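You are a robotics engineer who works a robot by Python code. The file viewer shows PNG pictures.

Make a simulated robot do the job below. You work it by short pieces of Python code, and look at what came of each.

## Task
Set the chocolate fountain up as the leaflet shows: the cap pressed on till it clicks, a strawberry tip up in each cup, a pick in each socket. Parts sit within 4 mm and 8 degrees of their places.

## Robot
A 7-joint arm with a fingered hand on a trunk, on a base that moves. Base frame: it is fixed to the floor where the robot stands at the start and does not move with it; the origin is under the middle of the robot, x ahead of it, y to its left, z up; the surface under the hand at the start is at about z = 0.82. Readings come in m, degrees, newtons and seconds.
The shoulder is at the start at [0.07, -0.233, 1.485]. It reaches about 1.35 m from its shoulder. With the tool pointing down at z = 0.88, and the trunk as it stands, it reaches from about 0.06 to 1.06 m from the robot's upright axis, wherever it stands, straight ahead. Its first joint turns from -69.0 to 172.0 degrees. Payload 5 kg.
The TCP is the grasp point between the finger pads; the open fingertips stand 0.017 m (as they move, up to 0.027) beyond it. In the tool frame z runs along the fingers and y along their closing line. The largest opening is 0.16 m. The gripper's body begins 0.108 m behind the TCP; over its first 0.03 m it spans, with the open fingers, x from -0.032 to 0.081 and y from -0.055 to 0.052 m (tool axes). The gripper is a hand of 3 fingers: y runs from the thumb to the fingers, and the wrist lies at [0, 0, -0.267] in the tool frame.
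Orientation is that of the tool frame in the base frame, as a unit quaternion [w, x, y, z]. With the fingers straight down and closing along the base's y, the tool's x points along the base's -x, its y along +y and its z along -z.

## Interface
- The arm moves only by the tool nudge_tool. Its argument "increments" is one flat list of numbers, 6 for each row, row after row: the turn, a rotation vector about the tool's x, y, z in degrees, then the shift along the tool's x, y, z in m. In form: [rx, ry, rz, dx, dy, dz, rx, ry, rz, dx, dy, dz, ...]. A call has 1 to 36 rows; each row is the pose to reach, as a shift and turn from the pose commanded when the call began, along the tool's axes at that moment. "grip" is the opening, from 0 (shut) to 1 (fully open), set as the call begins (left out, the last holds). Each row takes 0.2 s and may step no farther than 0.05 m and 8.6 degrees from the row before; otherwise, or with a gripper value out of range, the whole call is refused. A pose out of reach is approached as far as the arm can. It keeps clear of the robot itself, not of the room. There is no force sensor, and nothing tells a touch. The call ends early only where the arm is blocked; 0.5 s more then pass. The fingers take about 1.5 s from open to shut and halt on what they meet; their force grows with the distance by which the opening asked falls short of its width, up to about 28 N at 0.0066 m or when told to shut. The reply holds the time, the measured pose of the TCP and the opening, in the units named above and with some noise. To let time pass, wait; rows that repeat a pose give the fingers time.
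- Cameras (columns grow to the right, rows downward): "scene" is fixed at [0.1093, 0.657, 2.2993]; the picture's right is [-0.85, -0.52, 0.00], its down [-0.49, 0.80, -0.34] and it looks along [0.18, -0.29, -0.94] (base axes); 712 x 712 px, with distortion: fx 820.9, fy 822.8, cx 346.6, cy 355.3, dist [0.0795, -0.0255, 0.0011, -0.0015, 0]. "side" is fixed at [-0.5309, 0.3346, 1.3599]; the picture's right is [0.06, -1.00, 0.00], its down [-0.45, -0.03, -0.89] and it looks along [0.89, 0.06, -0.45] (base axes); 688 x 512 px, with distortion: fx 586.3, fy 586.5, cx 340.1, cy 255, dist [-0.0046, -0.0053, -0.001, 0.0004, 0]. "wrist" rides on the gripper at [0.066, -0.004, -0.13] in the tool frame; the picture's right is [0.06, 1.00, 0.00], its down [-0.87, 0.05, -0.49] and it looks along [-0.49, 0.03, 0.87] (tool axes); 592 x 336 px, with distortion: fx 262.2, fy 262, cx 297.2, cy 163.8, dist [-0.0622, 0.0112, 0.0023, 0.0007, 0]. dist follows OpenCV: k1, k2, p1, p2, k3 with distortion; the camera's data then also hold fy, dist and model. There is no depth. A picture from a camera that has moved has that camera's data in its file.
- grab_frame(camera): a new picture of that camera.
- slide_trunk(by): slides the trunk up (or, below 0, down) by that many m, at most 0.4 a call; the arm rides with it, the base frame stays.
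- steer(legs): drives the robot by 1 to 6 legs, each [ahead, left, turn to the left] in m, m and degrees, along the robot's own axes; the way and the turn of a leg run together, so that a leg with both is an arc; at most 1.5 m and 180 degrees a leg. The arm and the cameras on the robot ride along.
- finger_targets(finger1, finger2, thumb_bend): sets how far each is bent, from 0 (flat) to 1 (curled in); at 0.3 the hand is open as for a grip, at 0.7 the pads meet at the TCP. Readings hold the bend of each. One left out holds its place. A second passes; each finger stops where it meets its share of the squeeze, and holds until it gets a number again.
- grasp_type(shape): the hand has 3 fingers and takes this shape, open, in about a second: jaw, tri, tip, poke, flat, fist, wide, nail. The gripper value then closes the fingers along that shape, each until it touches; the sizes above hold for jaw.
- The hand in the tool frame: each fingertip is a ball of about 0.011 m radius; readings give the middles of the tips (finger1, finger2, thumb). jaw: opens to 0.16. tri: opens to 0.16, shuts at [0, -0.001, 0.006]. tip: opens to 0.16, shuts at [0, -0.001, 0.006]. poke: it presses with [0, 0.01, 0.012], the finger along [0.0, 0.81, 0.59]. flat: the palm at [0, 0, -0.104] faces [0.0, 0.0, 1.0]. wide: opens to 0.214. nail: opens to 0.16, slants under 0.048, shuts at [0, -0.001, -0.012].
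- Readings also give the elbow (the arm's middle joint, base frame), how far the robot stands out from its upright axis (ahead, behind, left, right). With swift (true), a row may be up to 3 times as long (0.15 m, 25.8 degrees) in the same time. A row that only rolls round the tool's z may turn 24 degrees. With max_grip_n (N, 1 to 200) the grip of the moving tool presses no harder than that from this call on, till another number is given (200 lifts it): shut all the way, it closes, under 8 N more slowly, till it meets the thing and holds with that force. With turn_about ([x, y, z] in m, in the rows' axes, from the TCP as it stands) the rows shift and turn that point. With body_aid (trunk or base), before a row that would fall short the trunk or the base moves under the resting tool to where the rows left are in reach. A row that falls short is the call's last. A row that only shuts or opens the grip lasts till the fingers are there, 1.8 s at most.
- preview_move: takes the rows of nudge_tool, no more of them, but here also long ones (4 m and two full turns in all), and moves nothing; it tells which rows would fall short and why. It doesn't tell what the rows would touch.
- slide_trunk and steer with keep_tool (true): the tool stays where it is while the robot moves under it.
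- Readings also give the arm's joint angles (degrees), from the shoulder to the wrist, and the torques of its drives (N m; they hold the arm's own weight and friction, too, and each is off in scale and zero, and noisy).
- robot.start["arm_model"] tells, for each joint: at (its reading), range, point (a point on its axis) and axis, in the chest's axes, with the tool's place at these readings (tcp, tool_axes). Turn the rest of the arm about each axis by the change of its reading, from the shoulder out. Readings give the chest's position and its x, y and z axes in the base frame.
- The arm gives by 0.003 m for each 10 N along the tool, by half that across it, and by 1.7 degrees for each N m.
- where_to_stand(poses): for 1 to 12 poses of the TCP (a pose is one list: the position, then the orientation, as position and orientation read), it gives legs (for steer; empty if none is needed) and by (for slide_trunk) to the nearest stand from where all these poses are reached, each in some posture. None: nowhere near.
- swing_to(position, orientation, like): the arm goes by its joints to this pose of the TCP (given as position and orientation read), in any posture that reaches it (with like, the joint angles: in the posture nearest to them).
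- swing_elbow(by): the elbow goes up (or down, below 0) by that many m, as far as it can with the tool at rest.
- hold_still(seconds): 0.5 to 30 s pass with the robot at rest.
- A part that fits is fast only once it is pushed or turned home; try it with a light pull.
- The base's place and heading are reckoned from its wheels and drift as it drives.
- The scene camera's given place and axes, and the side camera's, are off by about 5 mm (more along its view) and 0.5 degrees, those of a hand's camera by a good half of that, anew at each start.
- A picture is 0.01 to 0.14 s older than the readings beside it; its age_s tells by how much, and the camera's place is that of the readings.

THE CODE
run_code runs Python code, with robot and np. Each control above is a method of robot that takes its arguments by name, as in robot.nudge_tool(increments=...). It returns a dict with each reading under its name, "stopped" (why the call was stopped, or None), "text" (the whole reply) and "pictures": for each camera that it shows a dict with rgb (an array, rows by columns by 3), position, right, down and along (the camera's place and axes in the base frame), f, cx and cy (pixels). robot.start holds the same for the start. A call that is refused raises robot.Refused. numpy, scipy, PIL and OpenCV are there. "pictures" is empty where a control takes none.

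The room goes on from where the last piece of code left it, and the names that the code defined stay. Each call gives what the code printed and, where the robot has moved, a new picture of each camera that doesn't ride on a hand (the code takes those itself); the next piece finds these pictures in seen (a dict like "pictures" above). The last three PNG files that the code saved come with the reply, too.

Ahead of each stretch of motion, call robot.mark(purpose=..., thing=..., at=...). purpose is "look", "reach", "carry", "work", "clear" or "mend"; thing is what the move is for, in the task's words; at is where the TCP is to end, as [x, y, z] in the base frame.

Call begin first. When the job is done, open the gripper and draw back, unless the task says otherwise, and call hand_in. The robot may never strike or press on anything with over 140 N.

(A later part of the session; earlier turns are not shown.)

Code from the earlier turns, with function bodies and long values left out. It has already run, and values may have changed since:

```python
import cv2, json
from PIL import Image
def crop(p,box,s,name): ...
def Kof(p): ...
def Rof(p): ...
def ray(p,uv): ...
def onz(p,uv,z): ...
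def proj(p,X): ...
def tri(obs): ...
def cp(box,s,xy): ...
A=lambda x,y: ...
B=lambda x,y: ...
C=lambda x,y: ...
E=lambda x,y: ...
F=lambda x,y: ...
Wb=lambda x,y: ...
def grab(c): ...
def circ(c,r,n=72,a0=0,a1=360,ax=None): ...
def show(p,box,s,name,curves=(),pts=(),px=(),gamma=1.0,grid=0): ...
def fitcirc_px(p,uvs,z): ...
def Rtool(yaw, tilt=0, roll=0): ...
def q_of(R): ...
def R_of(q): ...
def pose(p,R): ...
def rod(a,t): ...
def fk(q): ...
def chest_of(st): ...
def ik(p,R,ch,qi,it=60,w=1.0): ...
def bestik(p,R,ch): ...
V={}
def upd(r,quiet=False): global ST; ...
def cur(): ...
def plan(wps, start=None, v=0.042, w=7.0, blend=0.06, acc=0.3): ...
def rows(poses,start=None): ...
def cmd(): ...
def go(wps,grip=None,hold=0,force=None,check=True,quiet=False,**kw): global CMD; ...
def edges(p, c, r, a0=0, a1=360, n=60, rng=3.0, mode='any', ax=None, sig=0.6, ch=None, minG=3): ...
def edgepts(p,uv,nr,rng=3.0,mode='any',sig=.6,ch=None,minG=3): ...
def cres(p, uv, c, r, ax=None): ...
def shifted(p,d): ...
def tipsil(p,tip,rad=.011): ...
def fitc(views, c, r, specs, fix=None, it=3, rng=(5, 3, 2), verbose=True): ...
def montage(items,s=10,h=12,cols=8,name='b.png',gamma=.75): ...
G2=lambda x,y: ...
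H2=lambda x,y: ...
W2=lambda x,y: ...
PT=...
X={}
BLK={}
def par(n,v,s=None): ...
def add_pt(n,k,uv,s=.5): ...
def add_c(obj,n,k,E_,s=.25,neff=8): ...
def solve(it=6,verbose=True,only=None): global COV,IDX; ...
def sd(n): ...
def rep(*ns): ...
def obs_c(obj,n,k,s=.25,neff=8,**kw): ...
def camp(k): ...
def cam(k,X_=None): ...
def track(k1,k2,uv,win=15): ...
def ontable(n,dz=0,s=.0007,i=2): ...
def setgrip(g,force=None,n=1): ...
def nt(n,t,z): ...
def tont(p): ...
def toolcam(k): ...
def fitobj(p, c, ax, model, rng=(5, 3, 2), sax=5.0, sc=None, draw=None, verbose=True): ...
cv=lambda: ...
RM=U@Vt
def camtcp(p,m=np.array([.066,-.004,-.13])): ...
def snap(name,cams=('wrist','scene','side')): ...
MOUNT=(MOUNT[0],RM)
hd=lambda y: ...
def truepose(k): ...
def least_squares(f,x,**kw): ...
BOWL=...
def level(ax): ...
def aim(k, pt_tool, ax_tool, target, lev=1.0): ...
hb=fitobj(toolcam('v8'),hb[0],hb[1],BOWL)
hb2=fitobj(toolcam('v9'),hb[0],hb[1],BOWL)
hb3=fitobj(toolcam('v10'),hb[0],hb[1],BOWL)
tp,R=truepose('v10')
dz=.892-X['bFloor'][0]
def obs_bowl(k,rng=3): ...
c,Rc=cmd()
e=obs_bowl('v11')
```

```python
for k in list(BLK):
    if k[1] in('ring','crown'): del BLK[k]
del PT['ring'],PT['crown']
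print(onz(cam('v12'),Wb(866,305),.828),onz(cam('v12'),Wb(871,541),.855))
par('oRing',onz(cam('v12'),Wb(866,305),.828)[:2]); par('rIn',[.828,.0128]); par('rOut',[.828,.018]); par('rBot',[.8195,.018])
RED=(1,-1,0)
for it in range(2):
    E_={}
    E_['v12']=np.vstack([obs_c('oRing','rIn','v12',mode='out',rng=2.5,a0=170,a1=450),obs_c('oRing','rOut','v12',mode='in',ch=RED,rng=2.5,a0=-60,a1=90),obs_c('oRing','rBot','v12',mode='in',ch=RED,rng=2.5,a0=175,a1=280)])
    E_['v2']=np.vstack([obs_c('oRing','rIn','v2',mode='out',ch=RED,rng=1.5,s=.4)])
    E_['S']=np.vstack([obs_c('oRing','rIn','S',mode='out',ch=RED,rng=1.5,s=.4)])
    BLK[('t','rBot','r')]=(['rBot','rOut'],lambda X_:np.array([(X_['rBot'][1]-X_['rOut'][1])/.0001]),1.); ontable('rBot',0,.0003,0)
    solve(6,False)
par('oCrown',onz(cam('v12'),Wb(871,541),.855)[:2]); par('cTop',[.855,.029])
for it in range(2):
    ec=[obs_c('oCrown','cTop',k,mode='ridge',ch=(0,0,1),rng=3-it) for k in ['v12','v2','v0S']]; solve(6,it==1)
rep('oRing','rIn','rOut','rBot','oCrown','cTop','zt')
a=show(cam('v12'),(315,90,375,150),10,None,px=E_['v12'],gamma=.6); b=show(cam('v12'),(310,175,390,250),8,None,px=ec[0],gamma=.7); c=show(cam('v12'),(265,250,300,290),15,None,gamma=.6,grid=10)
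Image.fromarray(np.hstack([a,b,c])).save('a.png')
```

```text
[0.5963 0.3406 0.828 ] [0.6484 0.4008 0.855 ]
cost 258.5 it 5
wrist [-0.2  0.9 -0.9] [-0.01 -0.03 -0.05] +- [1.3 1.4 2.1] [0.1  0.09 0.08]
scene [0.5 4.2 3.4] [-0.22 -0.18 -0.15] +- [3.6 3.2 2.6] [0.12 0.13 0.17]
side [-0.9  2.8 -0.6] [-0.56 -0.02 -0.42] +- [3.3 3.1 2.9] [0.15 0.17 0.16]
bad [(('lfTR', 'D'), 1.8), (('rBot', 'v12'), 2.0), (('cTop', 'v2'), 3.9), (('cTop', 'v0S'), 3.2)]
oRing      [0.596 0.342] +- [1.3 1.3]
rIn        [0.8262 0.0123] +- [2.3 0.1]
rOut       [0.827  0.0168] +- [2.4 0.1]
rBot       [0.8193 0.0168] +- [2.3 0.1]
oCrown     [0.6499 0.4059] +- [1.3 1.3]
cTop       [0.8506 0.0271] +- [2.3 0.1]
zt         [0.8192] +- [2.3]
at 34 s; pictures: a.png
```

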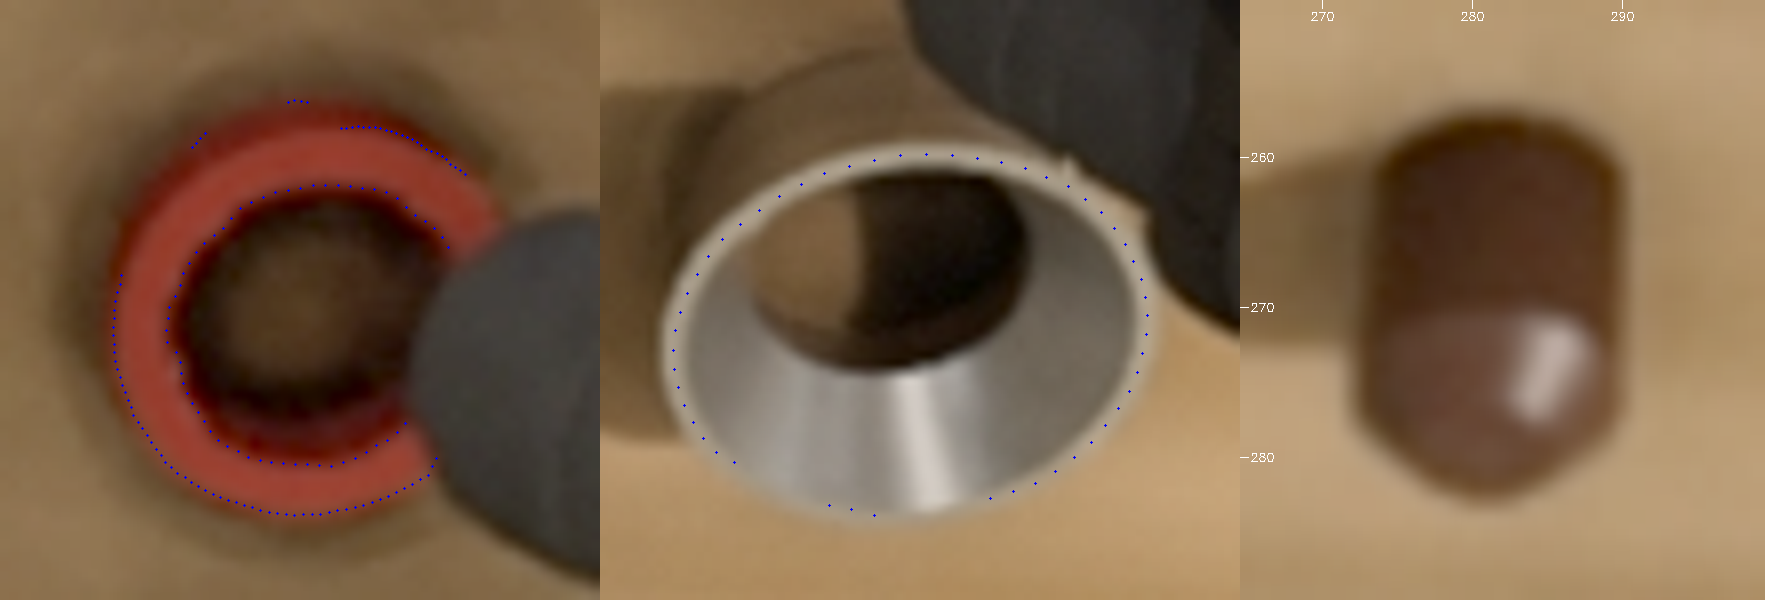

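```python
for k in [('c','cTop','v2'),('c','cTop','v0S'),('c','rBot','v12'),('c','rOut','v12')]: BLK.pop(k)
solve(6,False); 
for it in range(2): ec=[obs_c('oCrown','cTop',k,mode='ridge',ch=(0,0,1),rng=2) for k in ['v12']]; solve(4,False)
rep('oRing','rIn','oCrown','cTop','zt')
def off(k): return truepose(k)[0]-V[k]['cmd'][0]
print([(off(k)*1000).round(1) for k in ['v7','v8','v10','v11','v12']])
g=np.r_[X['oRing'],.8378]-np.array([-.0012,.0003,.0012])
robot.mark(purpose='reach',thing='red ring',at=g.tolist())
go([(g+[0,0,.03],Rtool(42),None,.015),(g,Rtool(42),.012)],grip=.33)
snap('v13'); p=cam('v13')
show(p,(200,90,400,220),6,'a.png',gamma=.6,curves=[tipsil(p,t) for t in p['st']['fingertips']]+[circ(np.r_[X['oRing'],.829],.0125,40),circ(np.r_[X['oRing'],.829],.0173,40),circ(np.r_[X['oRing'],.819],.0173,40)]);
```

```text
oRing      [0.596 0.342] +- [1.3 1.3]
rIn        [0.8269 0.0123] +- [2.5 0.1]
oCrown     [1.1772 1.3897] +- [3147.7 5877.9]
cTop       [-0.383  0.208] +- [7373.7 1080.2]
zt         [0.8188] +- [2.4]
[array([-1. ,  0.3,  0.2]), array([-1.1,  0.2,  1.8]), array([-1.1,  1.9,  1.8]), array([-1.6,  0.9,  2.8]), array([-1.2,  1.2,  0.8])]
t 35.6 pos [0.5945, 0.3414, 0.8382] q [0.0, -0.359, 0.933, -0.001] w 0.0528 stopped None 
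   joints [83.6, 35.1, -116.1, 89.5, -60.4, -5.2, 57.6] chest z 1.4854 tips [[0.0148, 0.037, 0.0071], [-0.0145, 0.0369, 0.0066], [-0.0004, -0.038, 0.0048]]
   rows 7 err mm [-2.7 -0.3  1.6] deg [-0.11 -0.04  0.09]
at 36 s; pictures: scene, side, a.png
```

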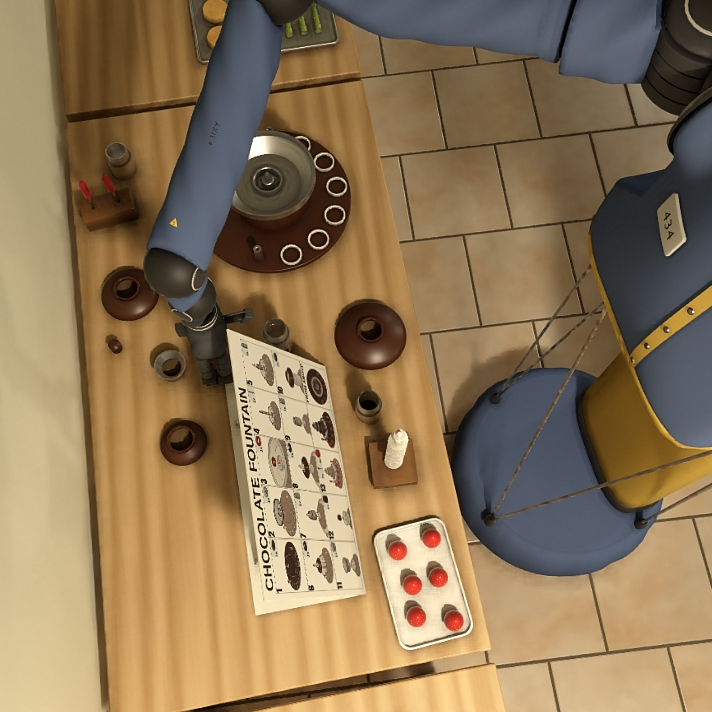

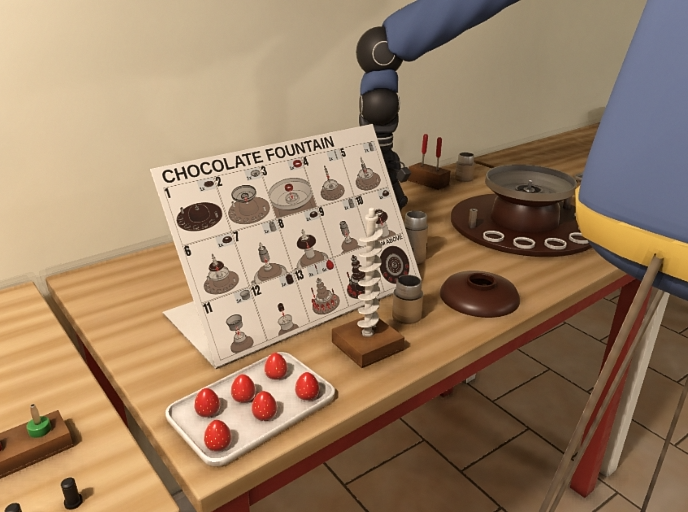

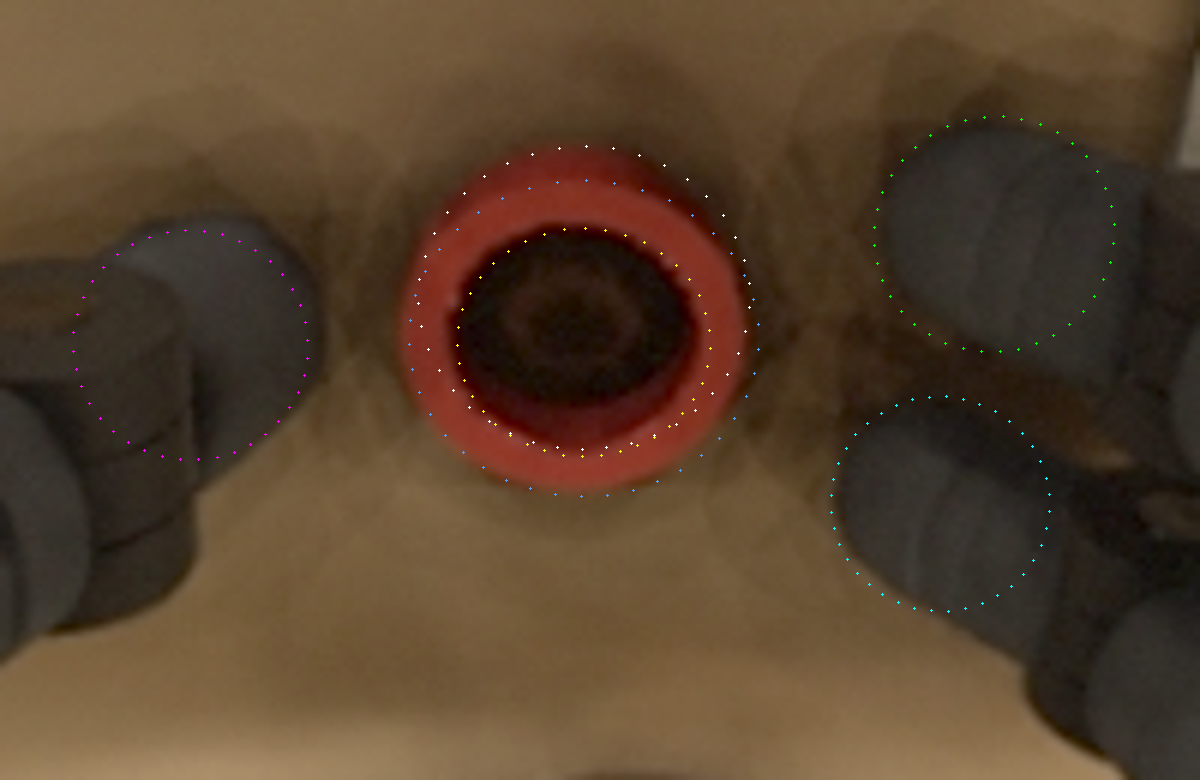

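```python
BLK.pop(('c','cTop','v12')); X['oCrown']=np.array([.650,.403]); X['cTop']=np.array([.853,.028])
X['rOut']=np.array([.828,.017]); X['rBot']=np.array([.819,.017])
obs_c('oRing','rIn','v13',mode='out',ch=RED,rng=3); obs_c('oRing','rOut','v13',mode='in',ch=RED,rng=3); obs_c('oRing','rBot','v13',mode='in',ch=RED,rng=2,a0=185,a1=260)
par('rInB',[.819,.0123]); obs_c('oRing','rInB','v13',mode='out',ch=RED,rng=2.5,a0=5,a1=80,minG=1.5)
BLK[('t','rInB','r')]=(['rInB','rIn','rBot','rOut'],lambda X_:np.array([X_['rInB'][1]-X_['rIn'][1],X_['rInB'][0]-X_['rBot'][0],X_['rIn'][0]-X_['rOut'][0]])/.0001,1.)
solve(); rep('oRing','rIn','rOut','rBot','zt')
RING=[(0,X['rIn'][1],dict(mode='out',ch=RED)),(0,X['rOut'][1],dict(mode='in',ch=RED))]
fitobj(toolcam('v13'),(0,0,.01),(0,0,-1),RING)
setgrip(0,force=10); snap('v14',('wrist',))
hr=fitobj(toolcam('v14'),(0,0,.01),(0,0,-1),RING,draw=((200,90,400,220),6,'a.png'))
```

```text
cost 189.0 it 3
wrist [-0.2  1.1 -1. ] [-0.04 -0.04 -0.04] +- [1.3 1.4 2.1] [0.1  0.09 0.09]
scene [-0.   4.2  3. ] [-0.22 -0.16 -0.15] +- [3.6 3.2 2.6] [0.12 0.13 0.18]
side [-0.9  3.5 -1.1] [-0.52 -0.02 -0.47] +- [3.3 3.1 2.9] [0.15 0.17 0.15]
bad []
oRing      [0.5964 0.3419] +- [1.3 1.3]
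rIn        [0.8273 0.0123] +- [2.3 0.1]
rOut       [0.8274 0.0171] +- [2.3 0.1]
rBot       [0.8182 0.0171] +- [2.3 0.1]
zt         [0.8182] +- [2.3]
centre [-0.0011 -0.0015  0.0113] axis [ 0.0053 -0.0082 -1.    ] n [60, 60] mad 0.11
t 36.3 pos [0.5955, 0.3421, 0.8394] q [0.001, -0.359, 0.933, 0.0] w 0.0395 stopped None 
   joints [83.7, 35.1, -116.0, 89.5, -60.3, -5.2, 57.6] chest z 1.4853 tips [[0.0149, 0.0317, 0.0068], [-0.015, 0.0324, 0.0072], [-0.0006, -0.0307, 0.0055]]
centre [-0.0007 -0.0015  0.0124] axis [ 0.0192  0.0098 -0.9998] n [60, 57] mad 0.11
at 36 s; pictures: scene, side, a.png
```

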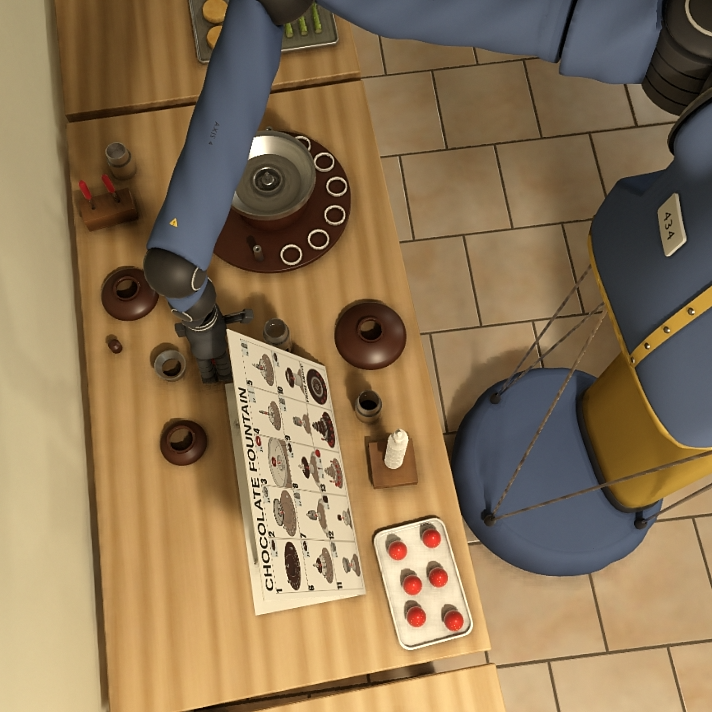

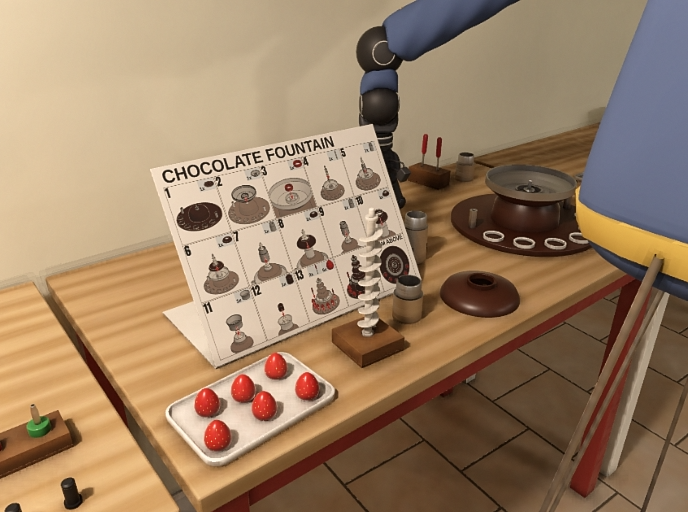

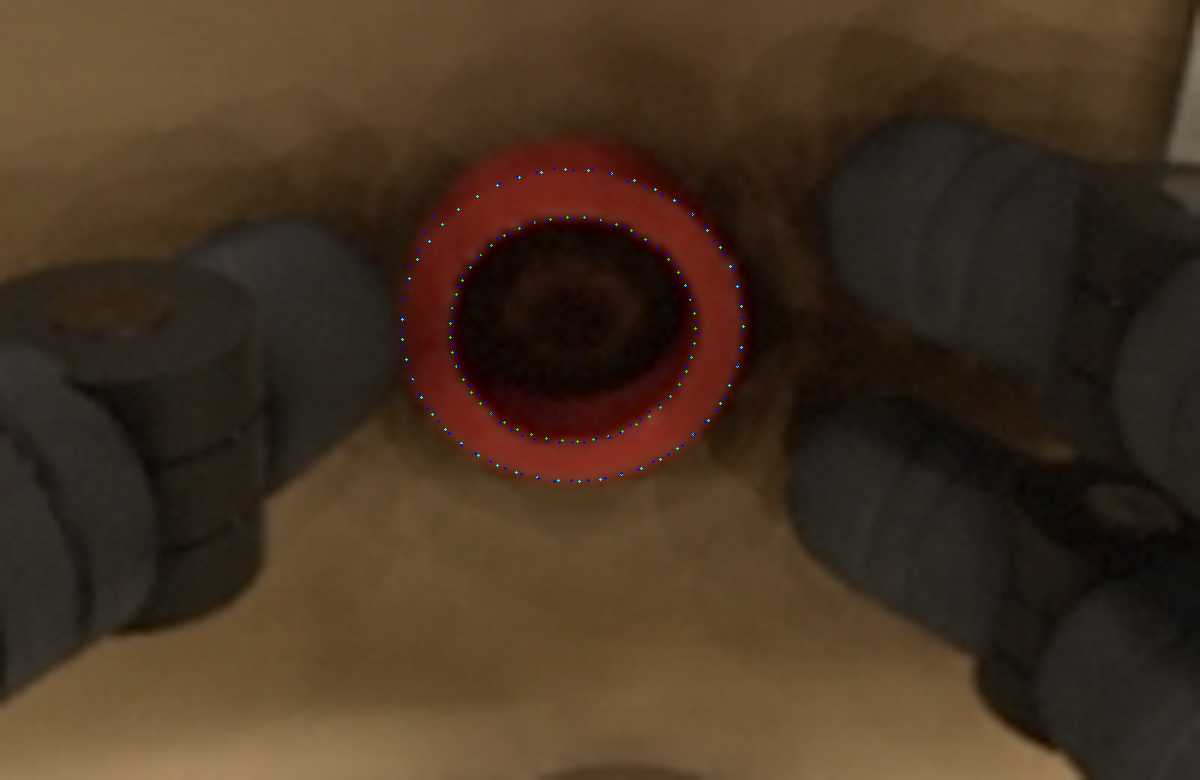

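```python
def tipedges(k,i,rad,a0,a1,rng=4):
    p=toolcam(k); t=np.array(V[k]['st']['fingertips'][i]); X3=circ(t,rad,120,ax=p['position']-t); uv=proj(p,X3); c=proj(p,t)
    d=uv-c; ang=np.degrees(np.arctan2(d[:,1],d[:,0]))%360; m=((ang-a0)%360)<=((a1-a0)%360)
    return edgepts(p,uv[m],d[m]/np.linalg.norm(d[m],axis=1)[:,None],rng,'out',minG=2)
TE={}; ims=[]
for k in ['v2','v3','v4','v11','v12','v13','v14']:
    narrow=V[k]['st']['width']<.1
    for i,rad,a0,a1 in [(0,.01,150 if narrow else 170,265),(1,.01,150 if narrow else 170,250),(2,.012,270,20)]:
        e=tipedges(k,i,rad,a0,a1); TE[k,i]=e
    row=[]
    for i in (2,0,1):
        c=proj(toolcam(k),V[k]['st']['fingertips'][i]); row.append(show(toolcam(k),(round(c[0])-32,round(c[1])-32,round(c[0])+32,round(c[1])+32),3,None,px=TE[k,i],gamma=.5))
    ims.append(np.vstack(row))
Image.fromarray(np.hstack(ims)).save('a.png')
def f(x):
    o=[]; base=dict(V['v2']); base['position']=MOUNT[0].copy(); base['right'],base['down'],base['along']=RM
    p=shifted(base,np.r_[x[:3],X['wrist'][3:]])
    for (k,i),e in TE.items():
        if len(e)<5: continue
        t=np.array(V[k]['st']['fingertips'][i]); d=ray(p,e); v=t-p['position']
        o.append((np.linalg.norm(np.cross(d,v),axis=1)-(x[4] if i==2 else x[3]))/.0005/np.sqrt(len(e)/2))
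    return np.concatenate(o)
s=least_squares(f,np.r_[X['wrist'][:3],.01,.012],loss='soft_l1',f_scale=.5,x_scale=.001); print(s.x*1000,np.sqrt(np.diag(np.linalg.inv(s.jac.T@s.jac)))*1000,X['wrist'][:3]*1000, s.cost)
```

```text
[-0.7423  1.6515 -2.6181 11.0084 12.532 ] [0.3397 0.2382 0.569  0.3329 0.2907] [-0.2111  1.1258 -0.98  ] 16.643154188918594
at 36 s; pictures: a.png
```

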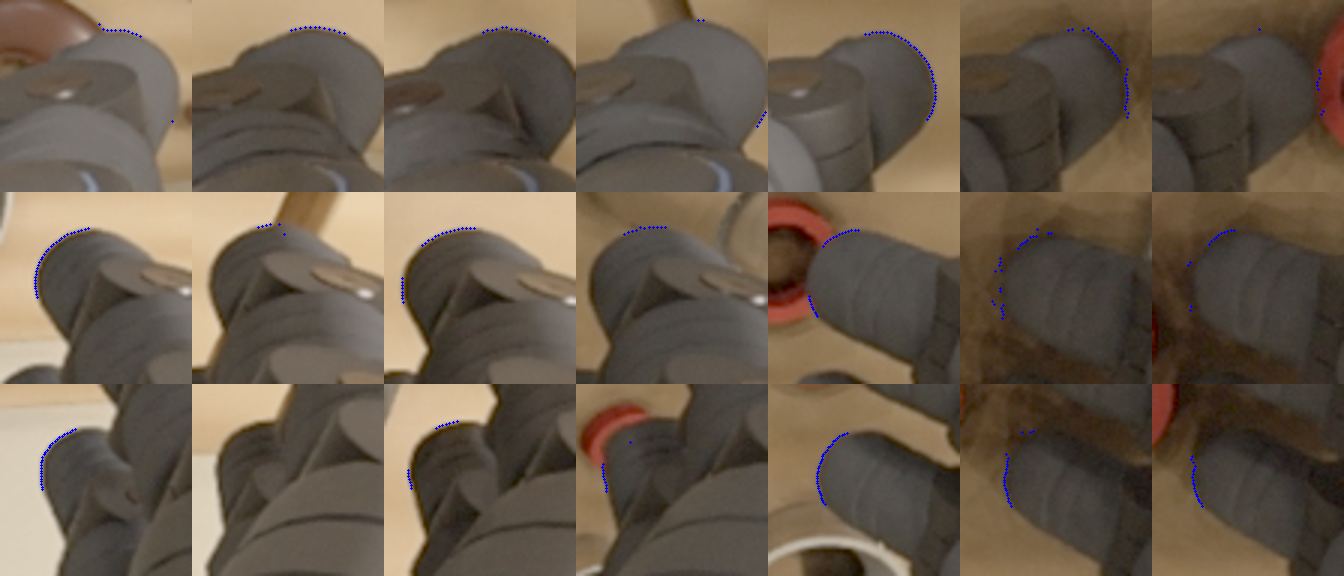

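```python
w_old=X['wrist'].copy()
for it in range(3):
    X['wrist'][:3]=s.x[:3]; TE={}
    for k in ['v2','v3','v4','v11','v12']:
        narrow=V[k]['st']['width']<.1
        for i,rad,a0,a1 in [(0,s.x[3],150 if narrow else 175,265),(1,s.x[3],150 if narrow else 175,250),(2,s.x[4],280,20)]: TE[k,i]=tipedges(k,i,rad,a0,a1,rng=5)
    s=least_squares(f,s.x,loss='soft_l1',f_scale=.5,x_scale=.001); print(s.x*1000,np.sqrt(np.diag(np.linalg.inv(s.jac.T@s.jac)))*1000, s.cost)
X['wrist'][:3]=s.x[:3]
ims=[]
for k in ['v2','v3','v4','v11','v12','v14']:
    row=[]
    for i in (2,0,1):
        t=np.array(V[k]['st']['fingertips'][i]); p=toolcam(k); c=proj(p,t); row.append(show(p,(round(c[0])-36,round(c[1])-36,round(c[0])+36,round(c[1])+36),3,None,curves=[circ(t,s.x[4] if i==2 else s.x[3],40,ax=p['position']-t)],gamma=.5))
    ims.append(np.vstack(row))
Image.fromarray(np.hstack(ims)).save('a.png')
fitobj(toolcam('v14'),(0,0,.01),(0,0,-1),RING)
X['wrist']=w_old
```

```text
[-1.0621  2.4899 -4.841  10.2831 11.6951] [0.4403 0.2915 0.5791 0.4407 0.4108] 9.941349581594167
[-1.1186  2.5141 -4.905  10.2745 11.6153] [0.4813 0.3113 0.5931 0.4751 0.4492] 9.018245001705704
[-1.1097  2.515  -4.9168 10.2629 11.6143] [0.4816 0.3118 0.5931 0.4744 0.4504] 9.027805658359574
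centre [-0.0001 -0.0025  0.0083] axis [ 0.0183  0.0091 -0.9998] n [60, 57] mad 0.12
at 36 s; pictures: a.png
```

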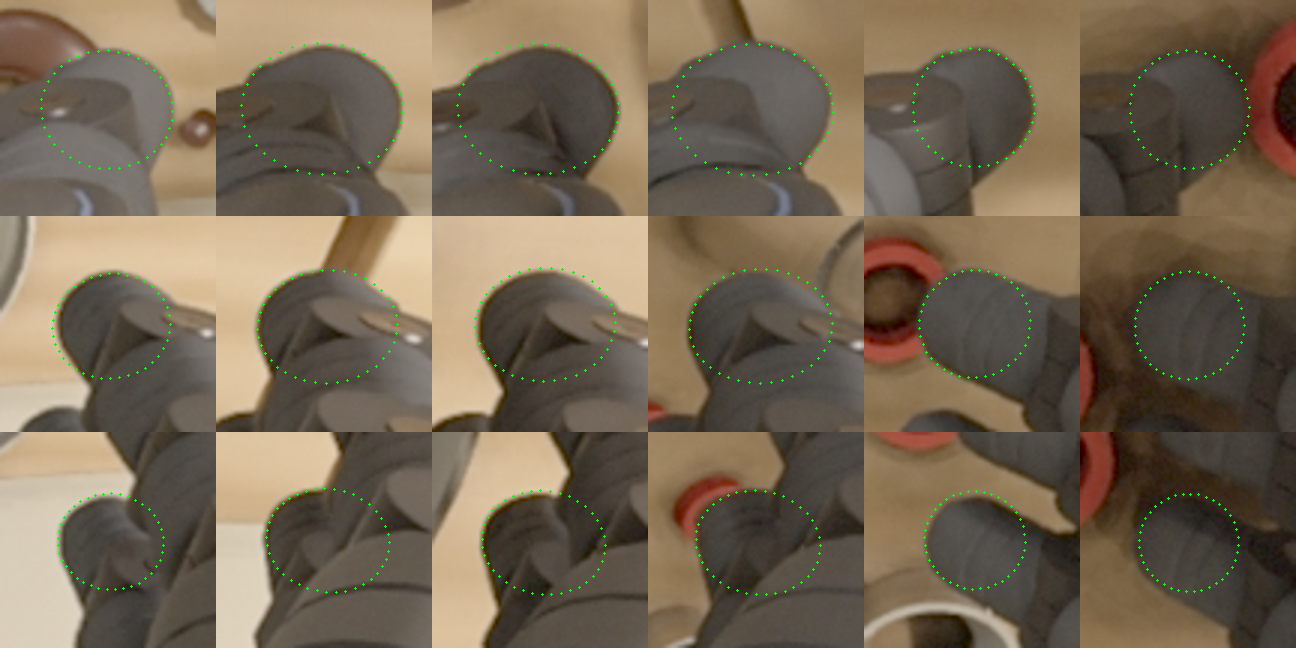

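```python
par('tipr',[.0103,.0116],[.0005,.0005]); TE_=dict(TE); TIPS={k:np.array(V[k[0]]['st']['fingertips'][k[1]]) for k in TE_}
def ftips(X_):
    base=dict(V['v2']); base['position']=MOUNT[0].copy(); base['right'],base['down'],base['along']=RM; p=shifted(base,X_['wrist']); o=[]
    for k,e in TE_.items():
        if len(e)>=5: o.append((np.linalg.norm(np.cross(ray(p,e),TIPS[k]-p['position']),axis=1)-X_['tipr'][int(k[1]==2)])/.0005/np.sqrt(len(e)/2))
    return np.concatenate(o)
BLK[('t','tips','w')]=(['wrist','tipr'],ftips,1.)
solve(8); rep('zt','oF','bossT','peg','bFloor2','bCol2','hTop','oRing')
c,Rc=cmd(); go([(c+[0,0,.002],Rc)],grip=0,force=10,hold=4)
snap('v15',('wrist',)); RING=[(0,X['rIn'][1],dict(mode='out',ch=RED)),(0,X['rOut'][1],dict(mode='in',ch=RED))]
hr=fitobj(toolcam('v15'),(0,-.002,.009),(0,0,-1),RING,draw=((200,90,400,220),5,'a.png'))
```

```text
cost 208.4 it 3
wrist [-1.1  2.4 -4.8] [-0.08 -0.02 -0.05] +- [0.5 0.3 0.4] [0.09 0.08 0.07]
scene [ 0.7  3.3 -0.2] [-0.18 -0.17 -0.13] +- [3.6 3.1 1.7] [0.11 0.13 0.17]
side [-0.4  1.4 -2.7] [-0.46 -0.   -0.45] +- [3.3 2.8 2.6] [0.14 0.16 0.15]
bad []
zt         [0.822] +- [0.9]
oF         [0.7001 0.0091] +- [0.5 0.5]
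bossT      [0.9043 0.0102] +- [1.1 0.1]
peg        [0.7001 0.0092 0.9251] +- [0.5 0.5 1.1]
bFloor2    [0.895  0.0651] +- [0.8 0.2]
bCol2      [0.9067 0.0275] +- [0.8 0.1]
hTop       [0.8899 0.0594] +- [1.  0.3]
oRing      [0.5966 0.3409] +- [0.5 0.5]
t 38.0 pos [0.5947, 0.3419, 0.8387] q [0.0, -0.358, 0.934, -0.002] w 0.0234 stopped None 
   joints [83.7, 35.1, -116.0, 89.5, -60.5, -5.2, 57.7] chest z 1.4853 tips [[0.015, 0.023, 0.0064], [-0.0149, 0.0231, 0.0063], [0.0003, -0.0225, 0.0044]]
   rows 5 err mm [-2.5  0.2  0.1] deg [-0.21 -0.08 -0.06]
centre [0.0015 0.0003 0.0077] axis [ 0.2477 -0.5192 -0.818 ] n [35, 49] mad 0.53
at 38 s; pictures: scene, side, a.png
```

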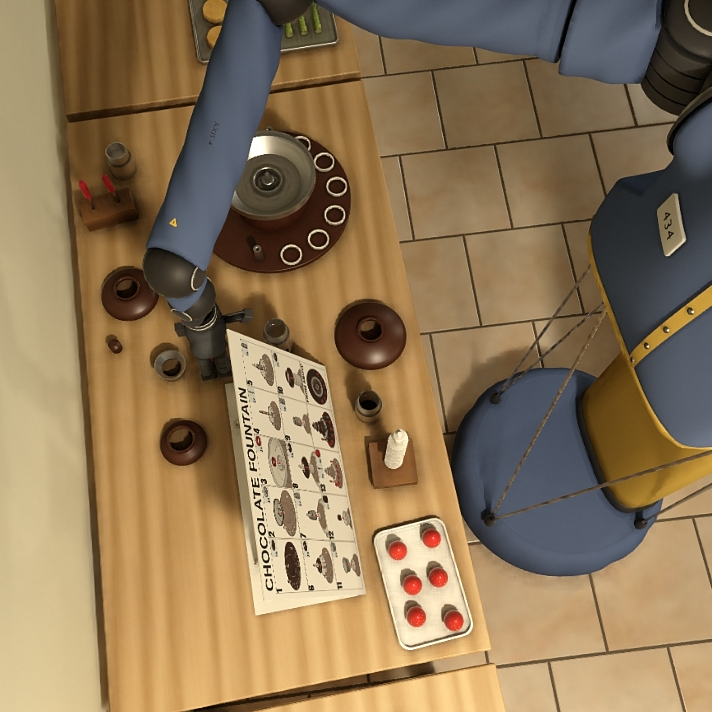

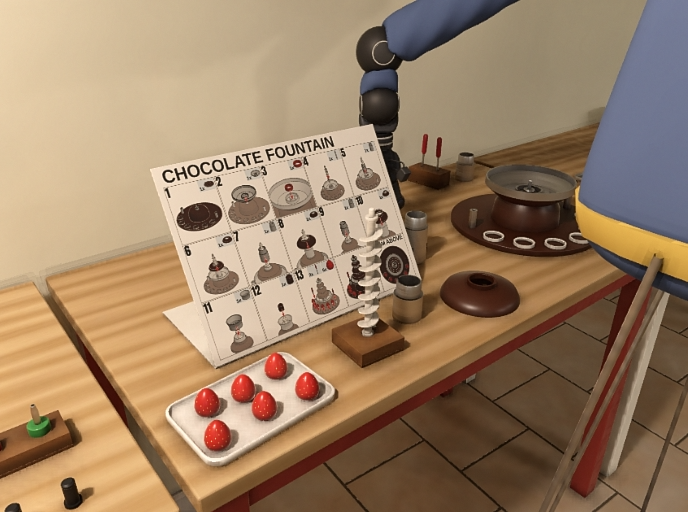

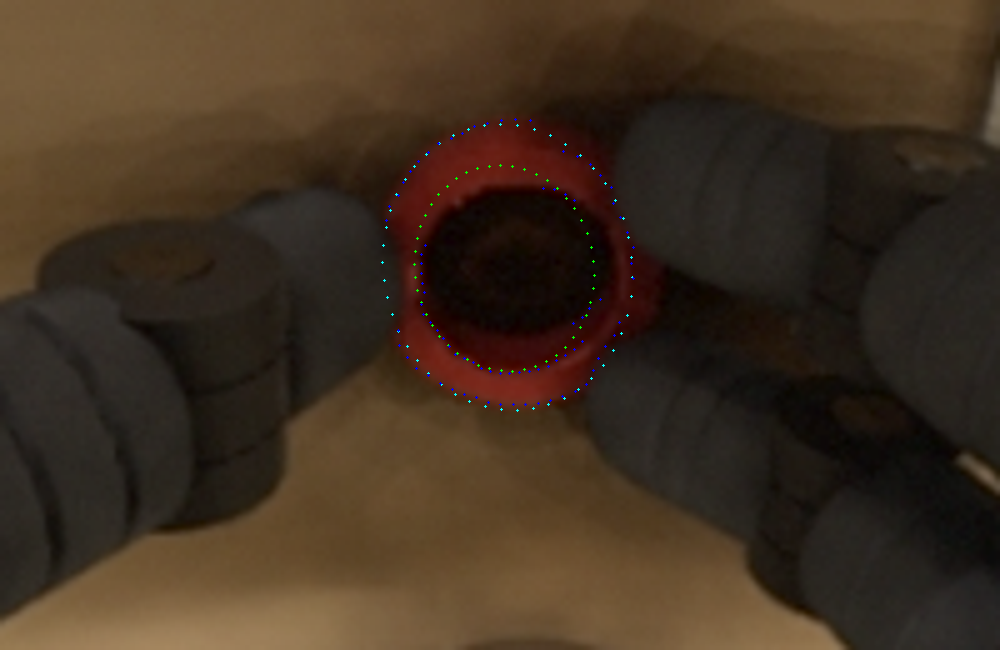

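```python
RING=[(0,X['rIn'][1],dict(mode='out',ch=RED,minG=2)),(0,X['rOut'][1],dict(mode='in',ch=RED,a0=140,a1=215,n=15)),(0,X['rOut'][1],dict(mode='in',ch=RED,a0=-35,a1=30,n=15))]
hr=fitobj(toolcam('v15'),(0,.003,.009),(0,0,-1),RING,rng=(3,2,2),sax=3,draw=((240,100,370,200),6,'a.png'))
robot.mark(purpose='carry',thing='red ring',at=[0.70,0.009,0.925])
c,Rc=cmd()
go([(c+[0,0,.025],Rc,.012,.01),(nt(.66,-.20,.91),Rc)],acc=.2)
snap('v16',('wrist',))
hr=fitobj(toolcam('v16'),hr[0],hr[1],RING,rng=(3,2,2),sax=3,draw=((240,100,370,200),6,'b.png'))
```

```text
centre [-0.0023  0.0027  0.0131] axis [ 0.1005  0.046  -0.9939] n [59, 8, 10] mad 0.24
t 39.9 pos [0.6254, 0.2907, 0.9113] q [0.0, -0.36, 0.933, -0.001] w 0.0234 stopped None 
   joints [89.3, 42.3, -115.4, 96.5, -64.5, -3.7, 56.9] chest z 1.4841 tips [[0.015, 0.023, 0.0064], [-0.0145, 0.0225, 0.0056], [0.0, -0.0218, 0.0055]]
   rows 8 err mm [-0.2  0.3  1.3] deg [-0.11 -0.04  0.2 ]
centre [-0.0031  0.0023  0.0163] axis [ 0.1064  0.09   -0.9902] n [44, 2, 10] mad 0.29
at 40 s; pictures: scene, side, a.png, b.png
```

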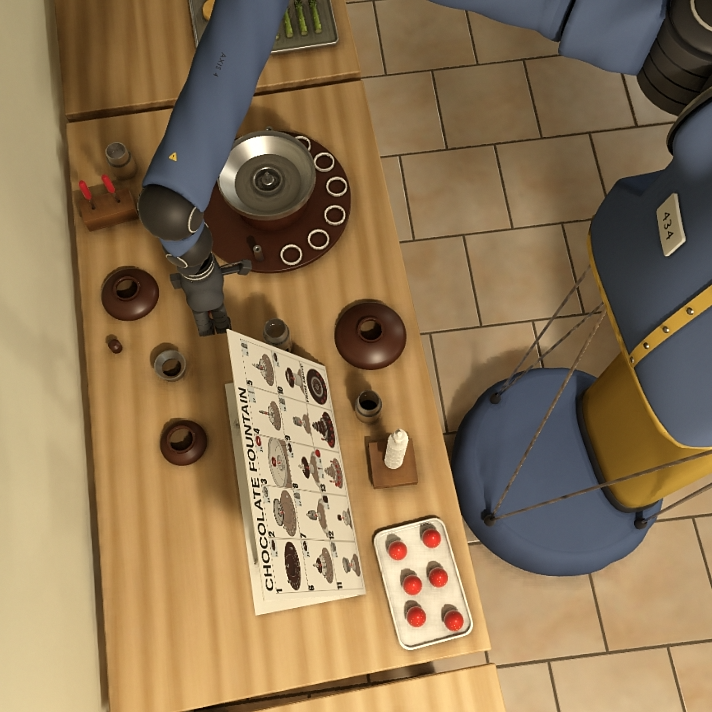

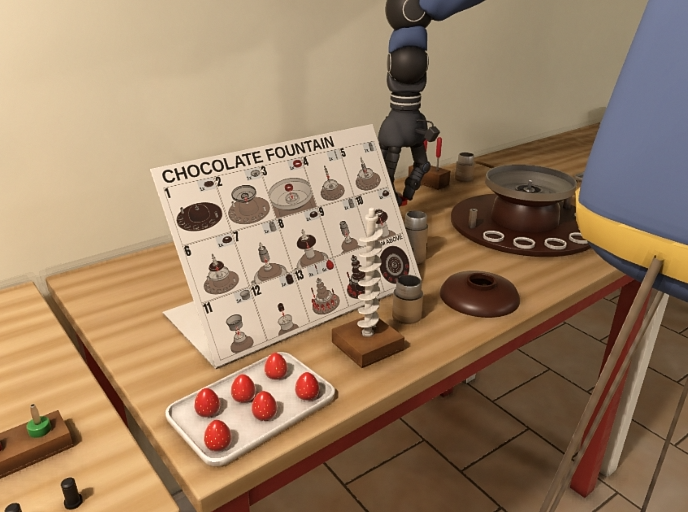

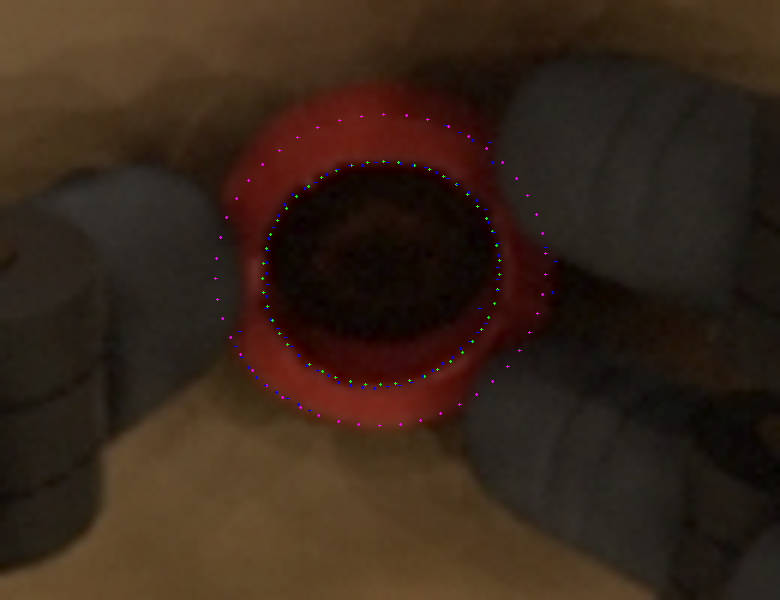

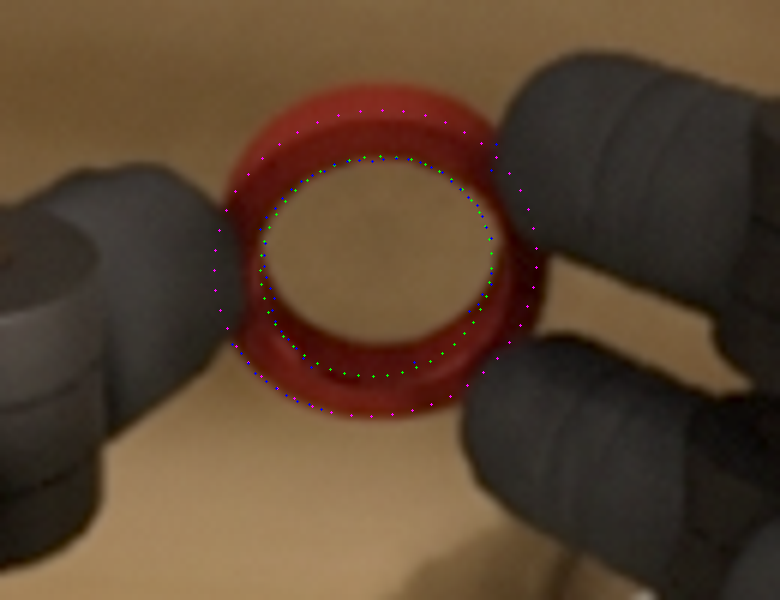

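```python
def basis(ax,ref):
    a=np.array(ax if ax is not None else [0,0,1.],float); a/=np.linalg.norm(a); u=np.array(ref,float); u=u-a*(u@a); u/=np.linalg.norm(u); return a,u,np.cross(a,u)
def arc(p,c,r,ax,arcs,step=5):
    # angles count from the side that faces the camera
    a,u,w=basis(ax,np.array(p['position'])-c); t=np.radians(np.concatenate([np.arange(x,y+1e-6,step) for x,y in arcs]))
    f=lambda t,r:np.array(c)+r*(np.cos(t)[:,None]*u+np.sin(t)[:,None]*w)
    uv=proj(p,f(t,r)); tg=proj(p,f(t+.003,r))-uv; tg/=np.linalg.norm(tg,axis=1)[:,None]; nr=np.c_[tg[:,1],-tg[:,0]]
    nr*=np.sign(((proj(p,f(t,r*1.02))-uv)*nr).sum(1))[:,None]; return uv,nr
def edges(p,c,r,a0=None,a1=None,n=60,rng=3.0,mode='any',ax=None,sig=.6,ch=None,minG=3,arcs=None,step=6):
    if arcs is None: arcs=[(0,359)]
    uv,nr=arc(p,np.array(c,float),r,ax,arcs,step); return edgepts(p,uv,nr,rng,mode,sig,ch,minG)
ri,ro,rh=X['rIn'][1],X['rOut'][1],X['rIn'][0]-X['rBot'][0]; print(ri,ro,rh)
RING=[(0,ri,dict(mode='in',ch=(0,1,0),arcs=[(-75,75)])),(-rh,ri,dict(mode='in',ch=(0,1,0),arcs=[(115,245)])),(-rh,ro,dict(mode='out',ch=(0,1,0),arcs=[(-35,35)])),(0,ro,dict(mode='out',ch=(0,1,0),arcs=[(150,210)]))]
hr=fitobj(toolcam('v16'),(-.001,.003,.013),(0,0,-1),RING,rng=(4,2,2),sax=5,draw=((240,100,370,200),6,'b.png'))
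```

```text
0.01231367406568618 0.017126034779547675 0.009128786604628347
centre [-0.0003  0.0025  0.0091] axis [ 0.0192 -0.0085 -0.9998] n [26, 22, 12, 11] mad 0.11
at 40 s; pictures: b.png
```

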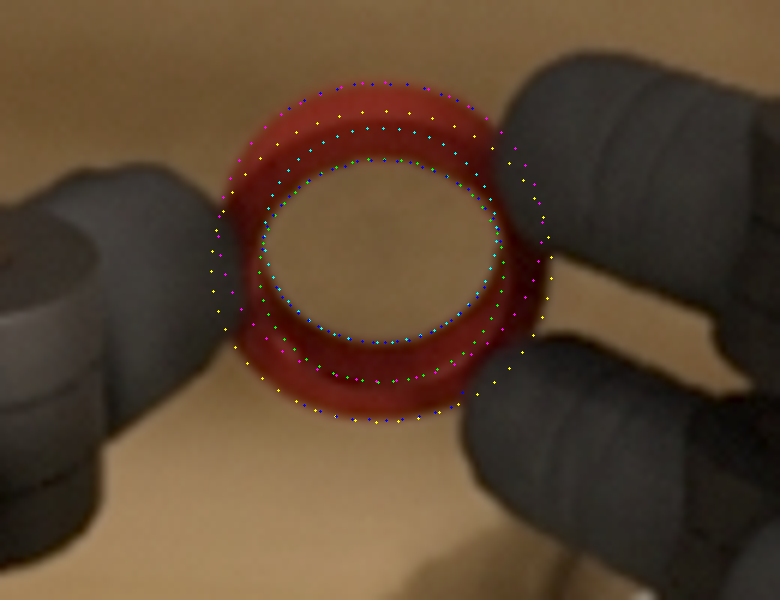

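```python
P,Rn=aim('v16',hr[0],hr[1],np.r_[X['oF'],.926],lev=.5); print(P)
go([(nt(.62,-.29,.975),Rn),(P+[0,0,.04],Rn,None,.025),(P,Rn,.012)],acc=.22)
snap('v17')
RING2=[(0,ri,dict(mode='out',ch=RED,arcs=[(-75,75)])),(-rh,ri,dict(mode='out',ch=RED,arcs=[(115,150),(210,245)])),(-rh,ro,dict(mode='in',ch=RED,arcs=[(-35,35)])),(0,ro,dict(mode='in',ch=RED,arcs=[(150,210)]))]
hr2=fitobj(toolcam('v17'),hr[0],hr[1],RING2,rng=(2,2),sax=3)
e=obs_bowl('v17',2); p=cam('v17')
show(p,(230,80,380,200),8,'a.png',gamma=.6,px=e,curves=[circ(np.r_[X['oF'],X['bossT'][0]],X['bossT'][1],30)],pts=[X['peg']]);
```

```text
[0.7023 0.0067 0.9336]
t 43.4 pos [0.7007, 0.0075, 0.9378] q [-0.004, -0.359, 0.933, -0.004] w 0.0 stopped None 
   joints [94.6, 70.7, -119.8, 107.0, -65.7, -6.1, 38.1] chest z 1.4856 tips [[0.0154, 0.0062, 0.006], [-0.0143, 0.0059, 0.0047], [-0.0001, -0.0048, 0.0033]]
   rows 15 err mm [-1.6  0.8  4.2] deg [-0.1   0.    0.09]
centre [-0.0003  0.0025  0.0091] axis [ 0.0192 -0.0085 -0.9998] n [0, 0, 0, 0] mad 0.00
at 44 s; pictures: scene, side, a.png
```

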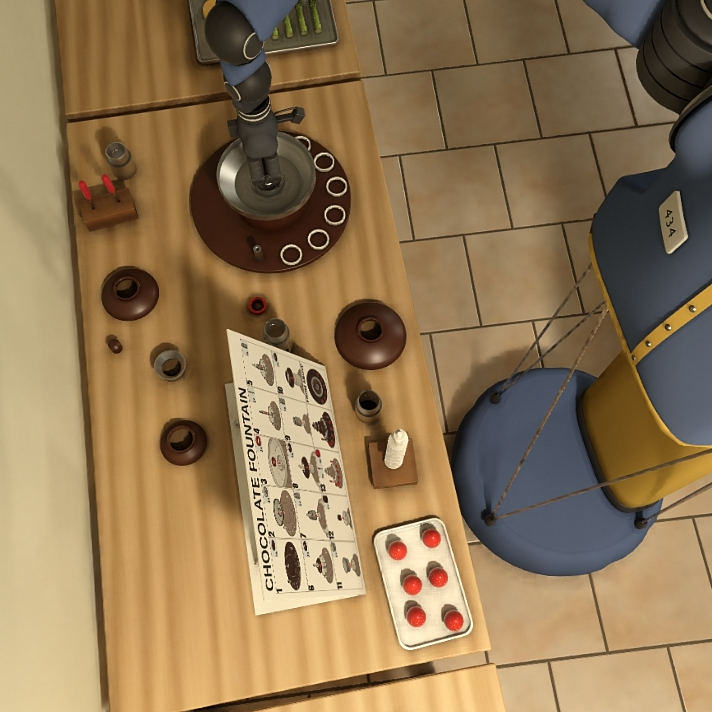

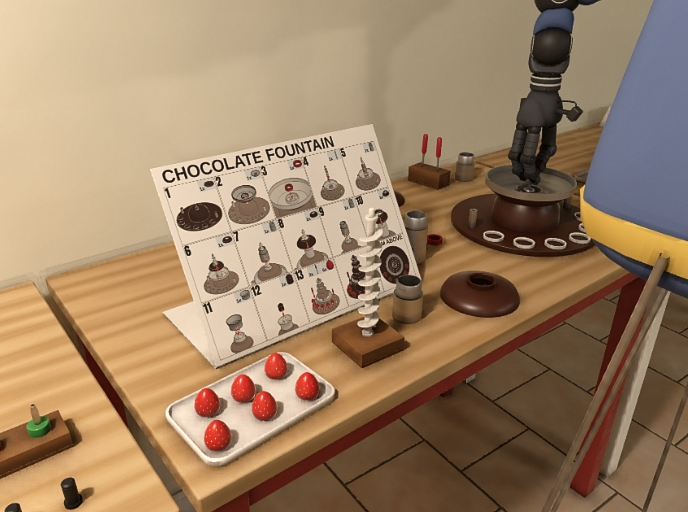

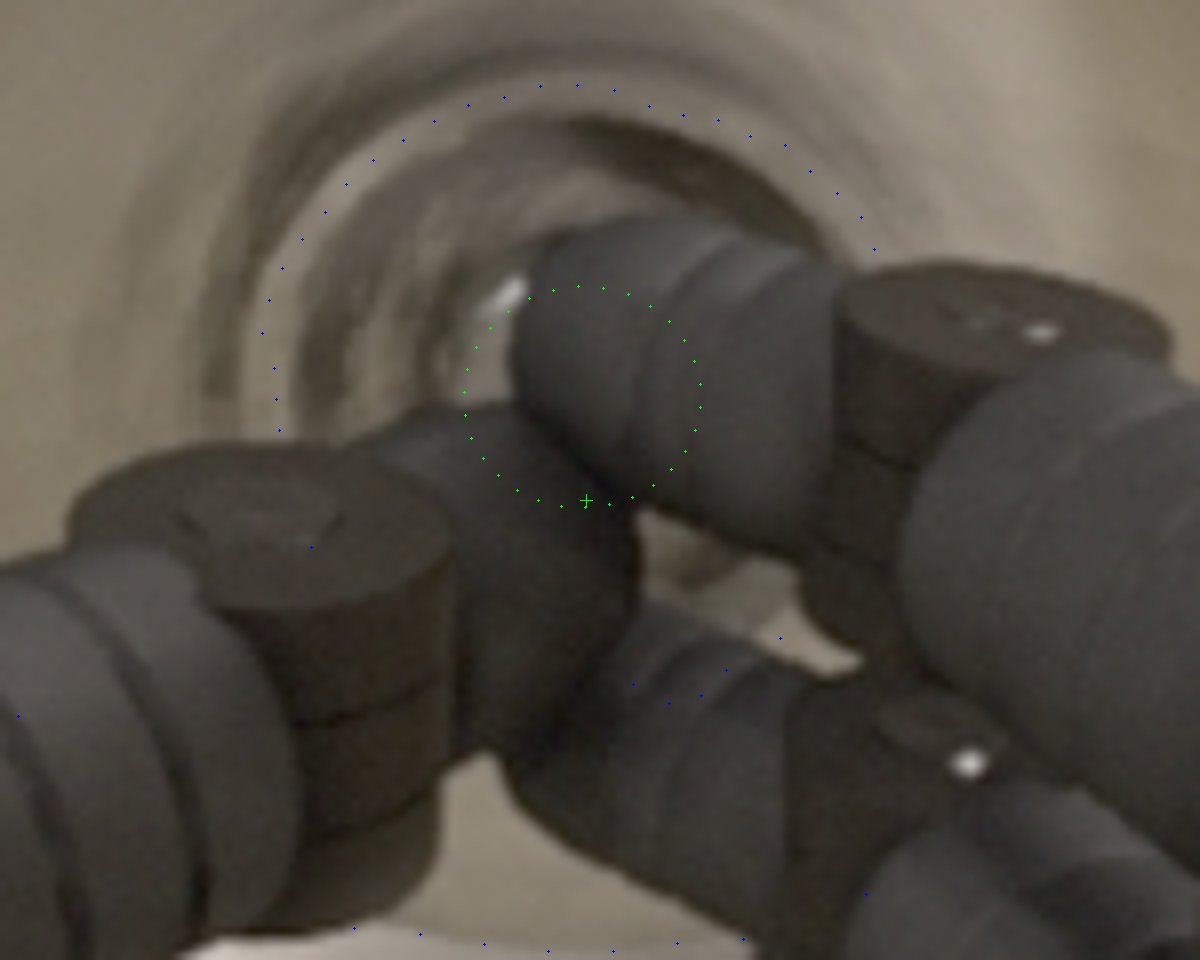

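```python
for k in list(BLK):
    if k[2]=='v17': del BLK[k]
def blob(p,uv,h=14,ch=RED,th=35):
    x0,y0=int(uv[0])-h,int(uv[1])-h; im=p['rgb'][y0:y0+2*h,x0:x0+2*h].astype(float); m=(im[...,0]>2.2*im[...,1])&(im[...,0]>50)
    ys,xs=np.nonzero(m); hull=cv2.convexHull(np.c_[xs,ys].astype(np.int32)); M=cv2.moments(hull); return np.array([x0+M['m10']/M['m00'],y0+M['m01']/M['m00']])
r1=onz(cam('v17S'),blob(V['v17S'],(257,304)),.827); r2=onz(cam('v17D'),blob(V['v17D'],(434,240)),.827); print(r1,r2,X['lsl'],tont(r1))
robot.mark(purpose='mend',thing='red ring',at=[float(r1[0]),float(r1[1]),.835])
c,Rc=cmd()
go([(c+[0,0,.05],Rc,None,.03),((.62,.17,.98),Rtool(0)),((r1[0]+.002,r1[1],.915),Rtool(-15))],grip=.3)
upd(robot.grasp_type(shape='nail')); 
snap('v18'); show(cam('v18'),(0,0,592,336),2.5,'a.png',gamma=.7,grid=50);
```

```text
[0.5914 0.2171 0.827 ] [0.586  0.2164 0.827 ] [0.5092 0.2619 0.9164] [ 0.5858 -0.2319  0.827 ]
t 46.7 pos [0.5923, 0.2178, 0.9159] q [0.0, 0.131, 0.991, 0.0] w 0.0481 stopped None 
   joints [87.8, 49.8, -113.7, 106.6, -66.0, -8.7, 115.8] chest z 1.487 tips [[0.0152, 0.0349, 0.006], [-0.0154, 0.0353, 0.006], [0.0001, -0.0361, 0.0049]]
   rows 13 err mm [-1.1  0.7  0.9] deg [ 0.    0.   -0.06]
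t 47.6 pos [0.5923, 0.2177, 0.916] q [-0.001, 0.13, 0.992, 0.0] w 0.1595 stopped None 
   joints [87.9, 49.8, -113.7, 106.6, -66.0, -8.7, 115.8] chest z 1.487 tips [[0.0147, 0.0889, 0.0062], [-0.0149, 0.0892, 0.007], [-0.0002, -0.0908, 0.0054]]
at 48 s; pictures: scene, side, a.png
```

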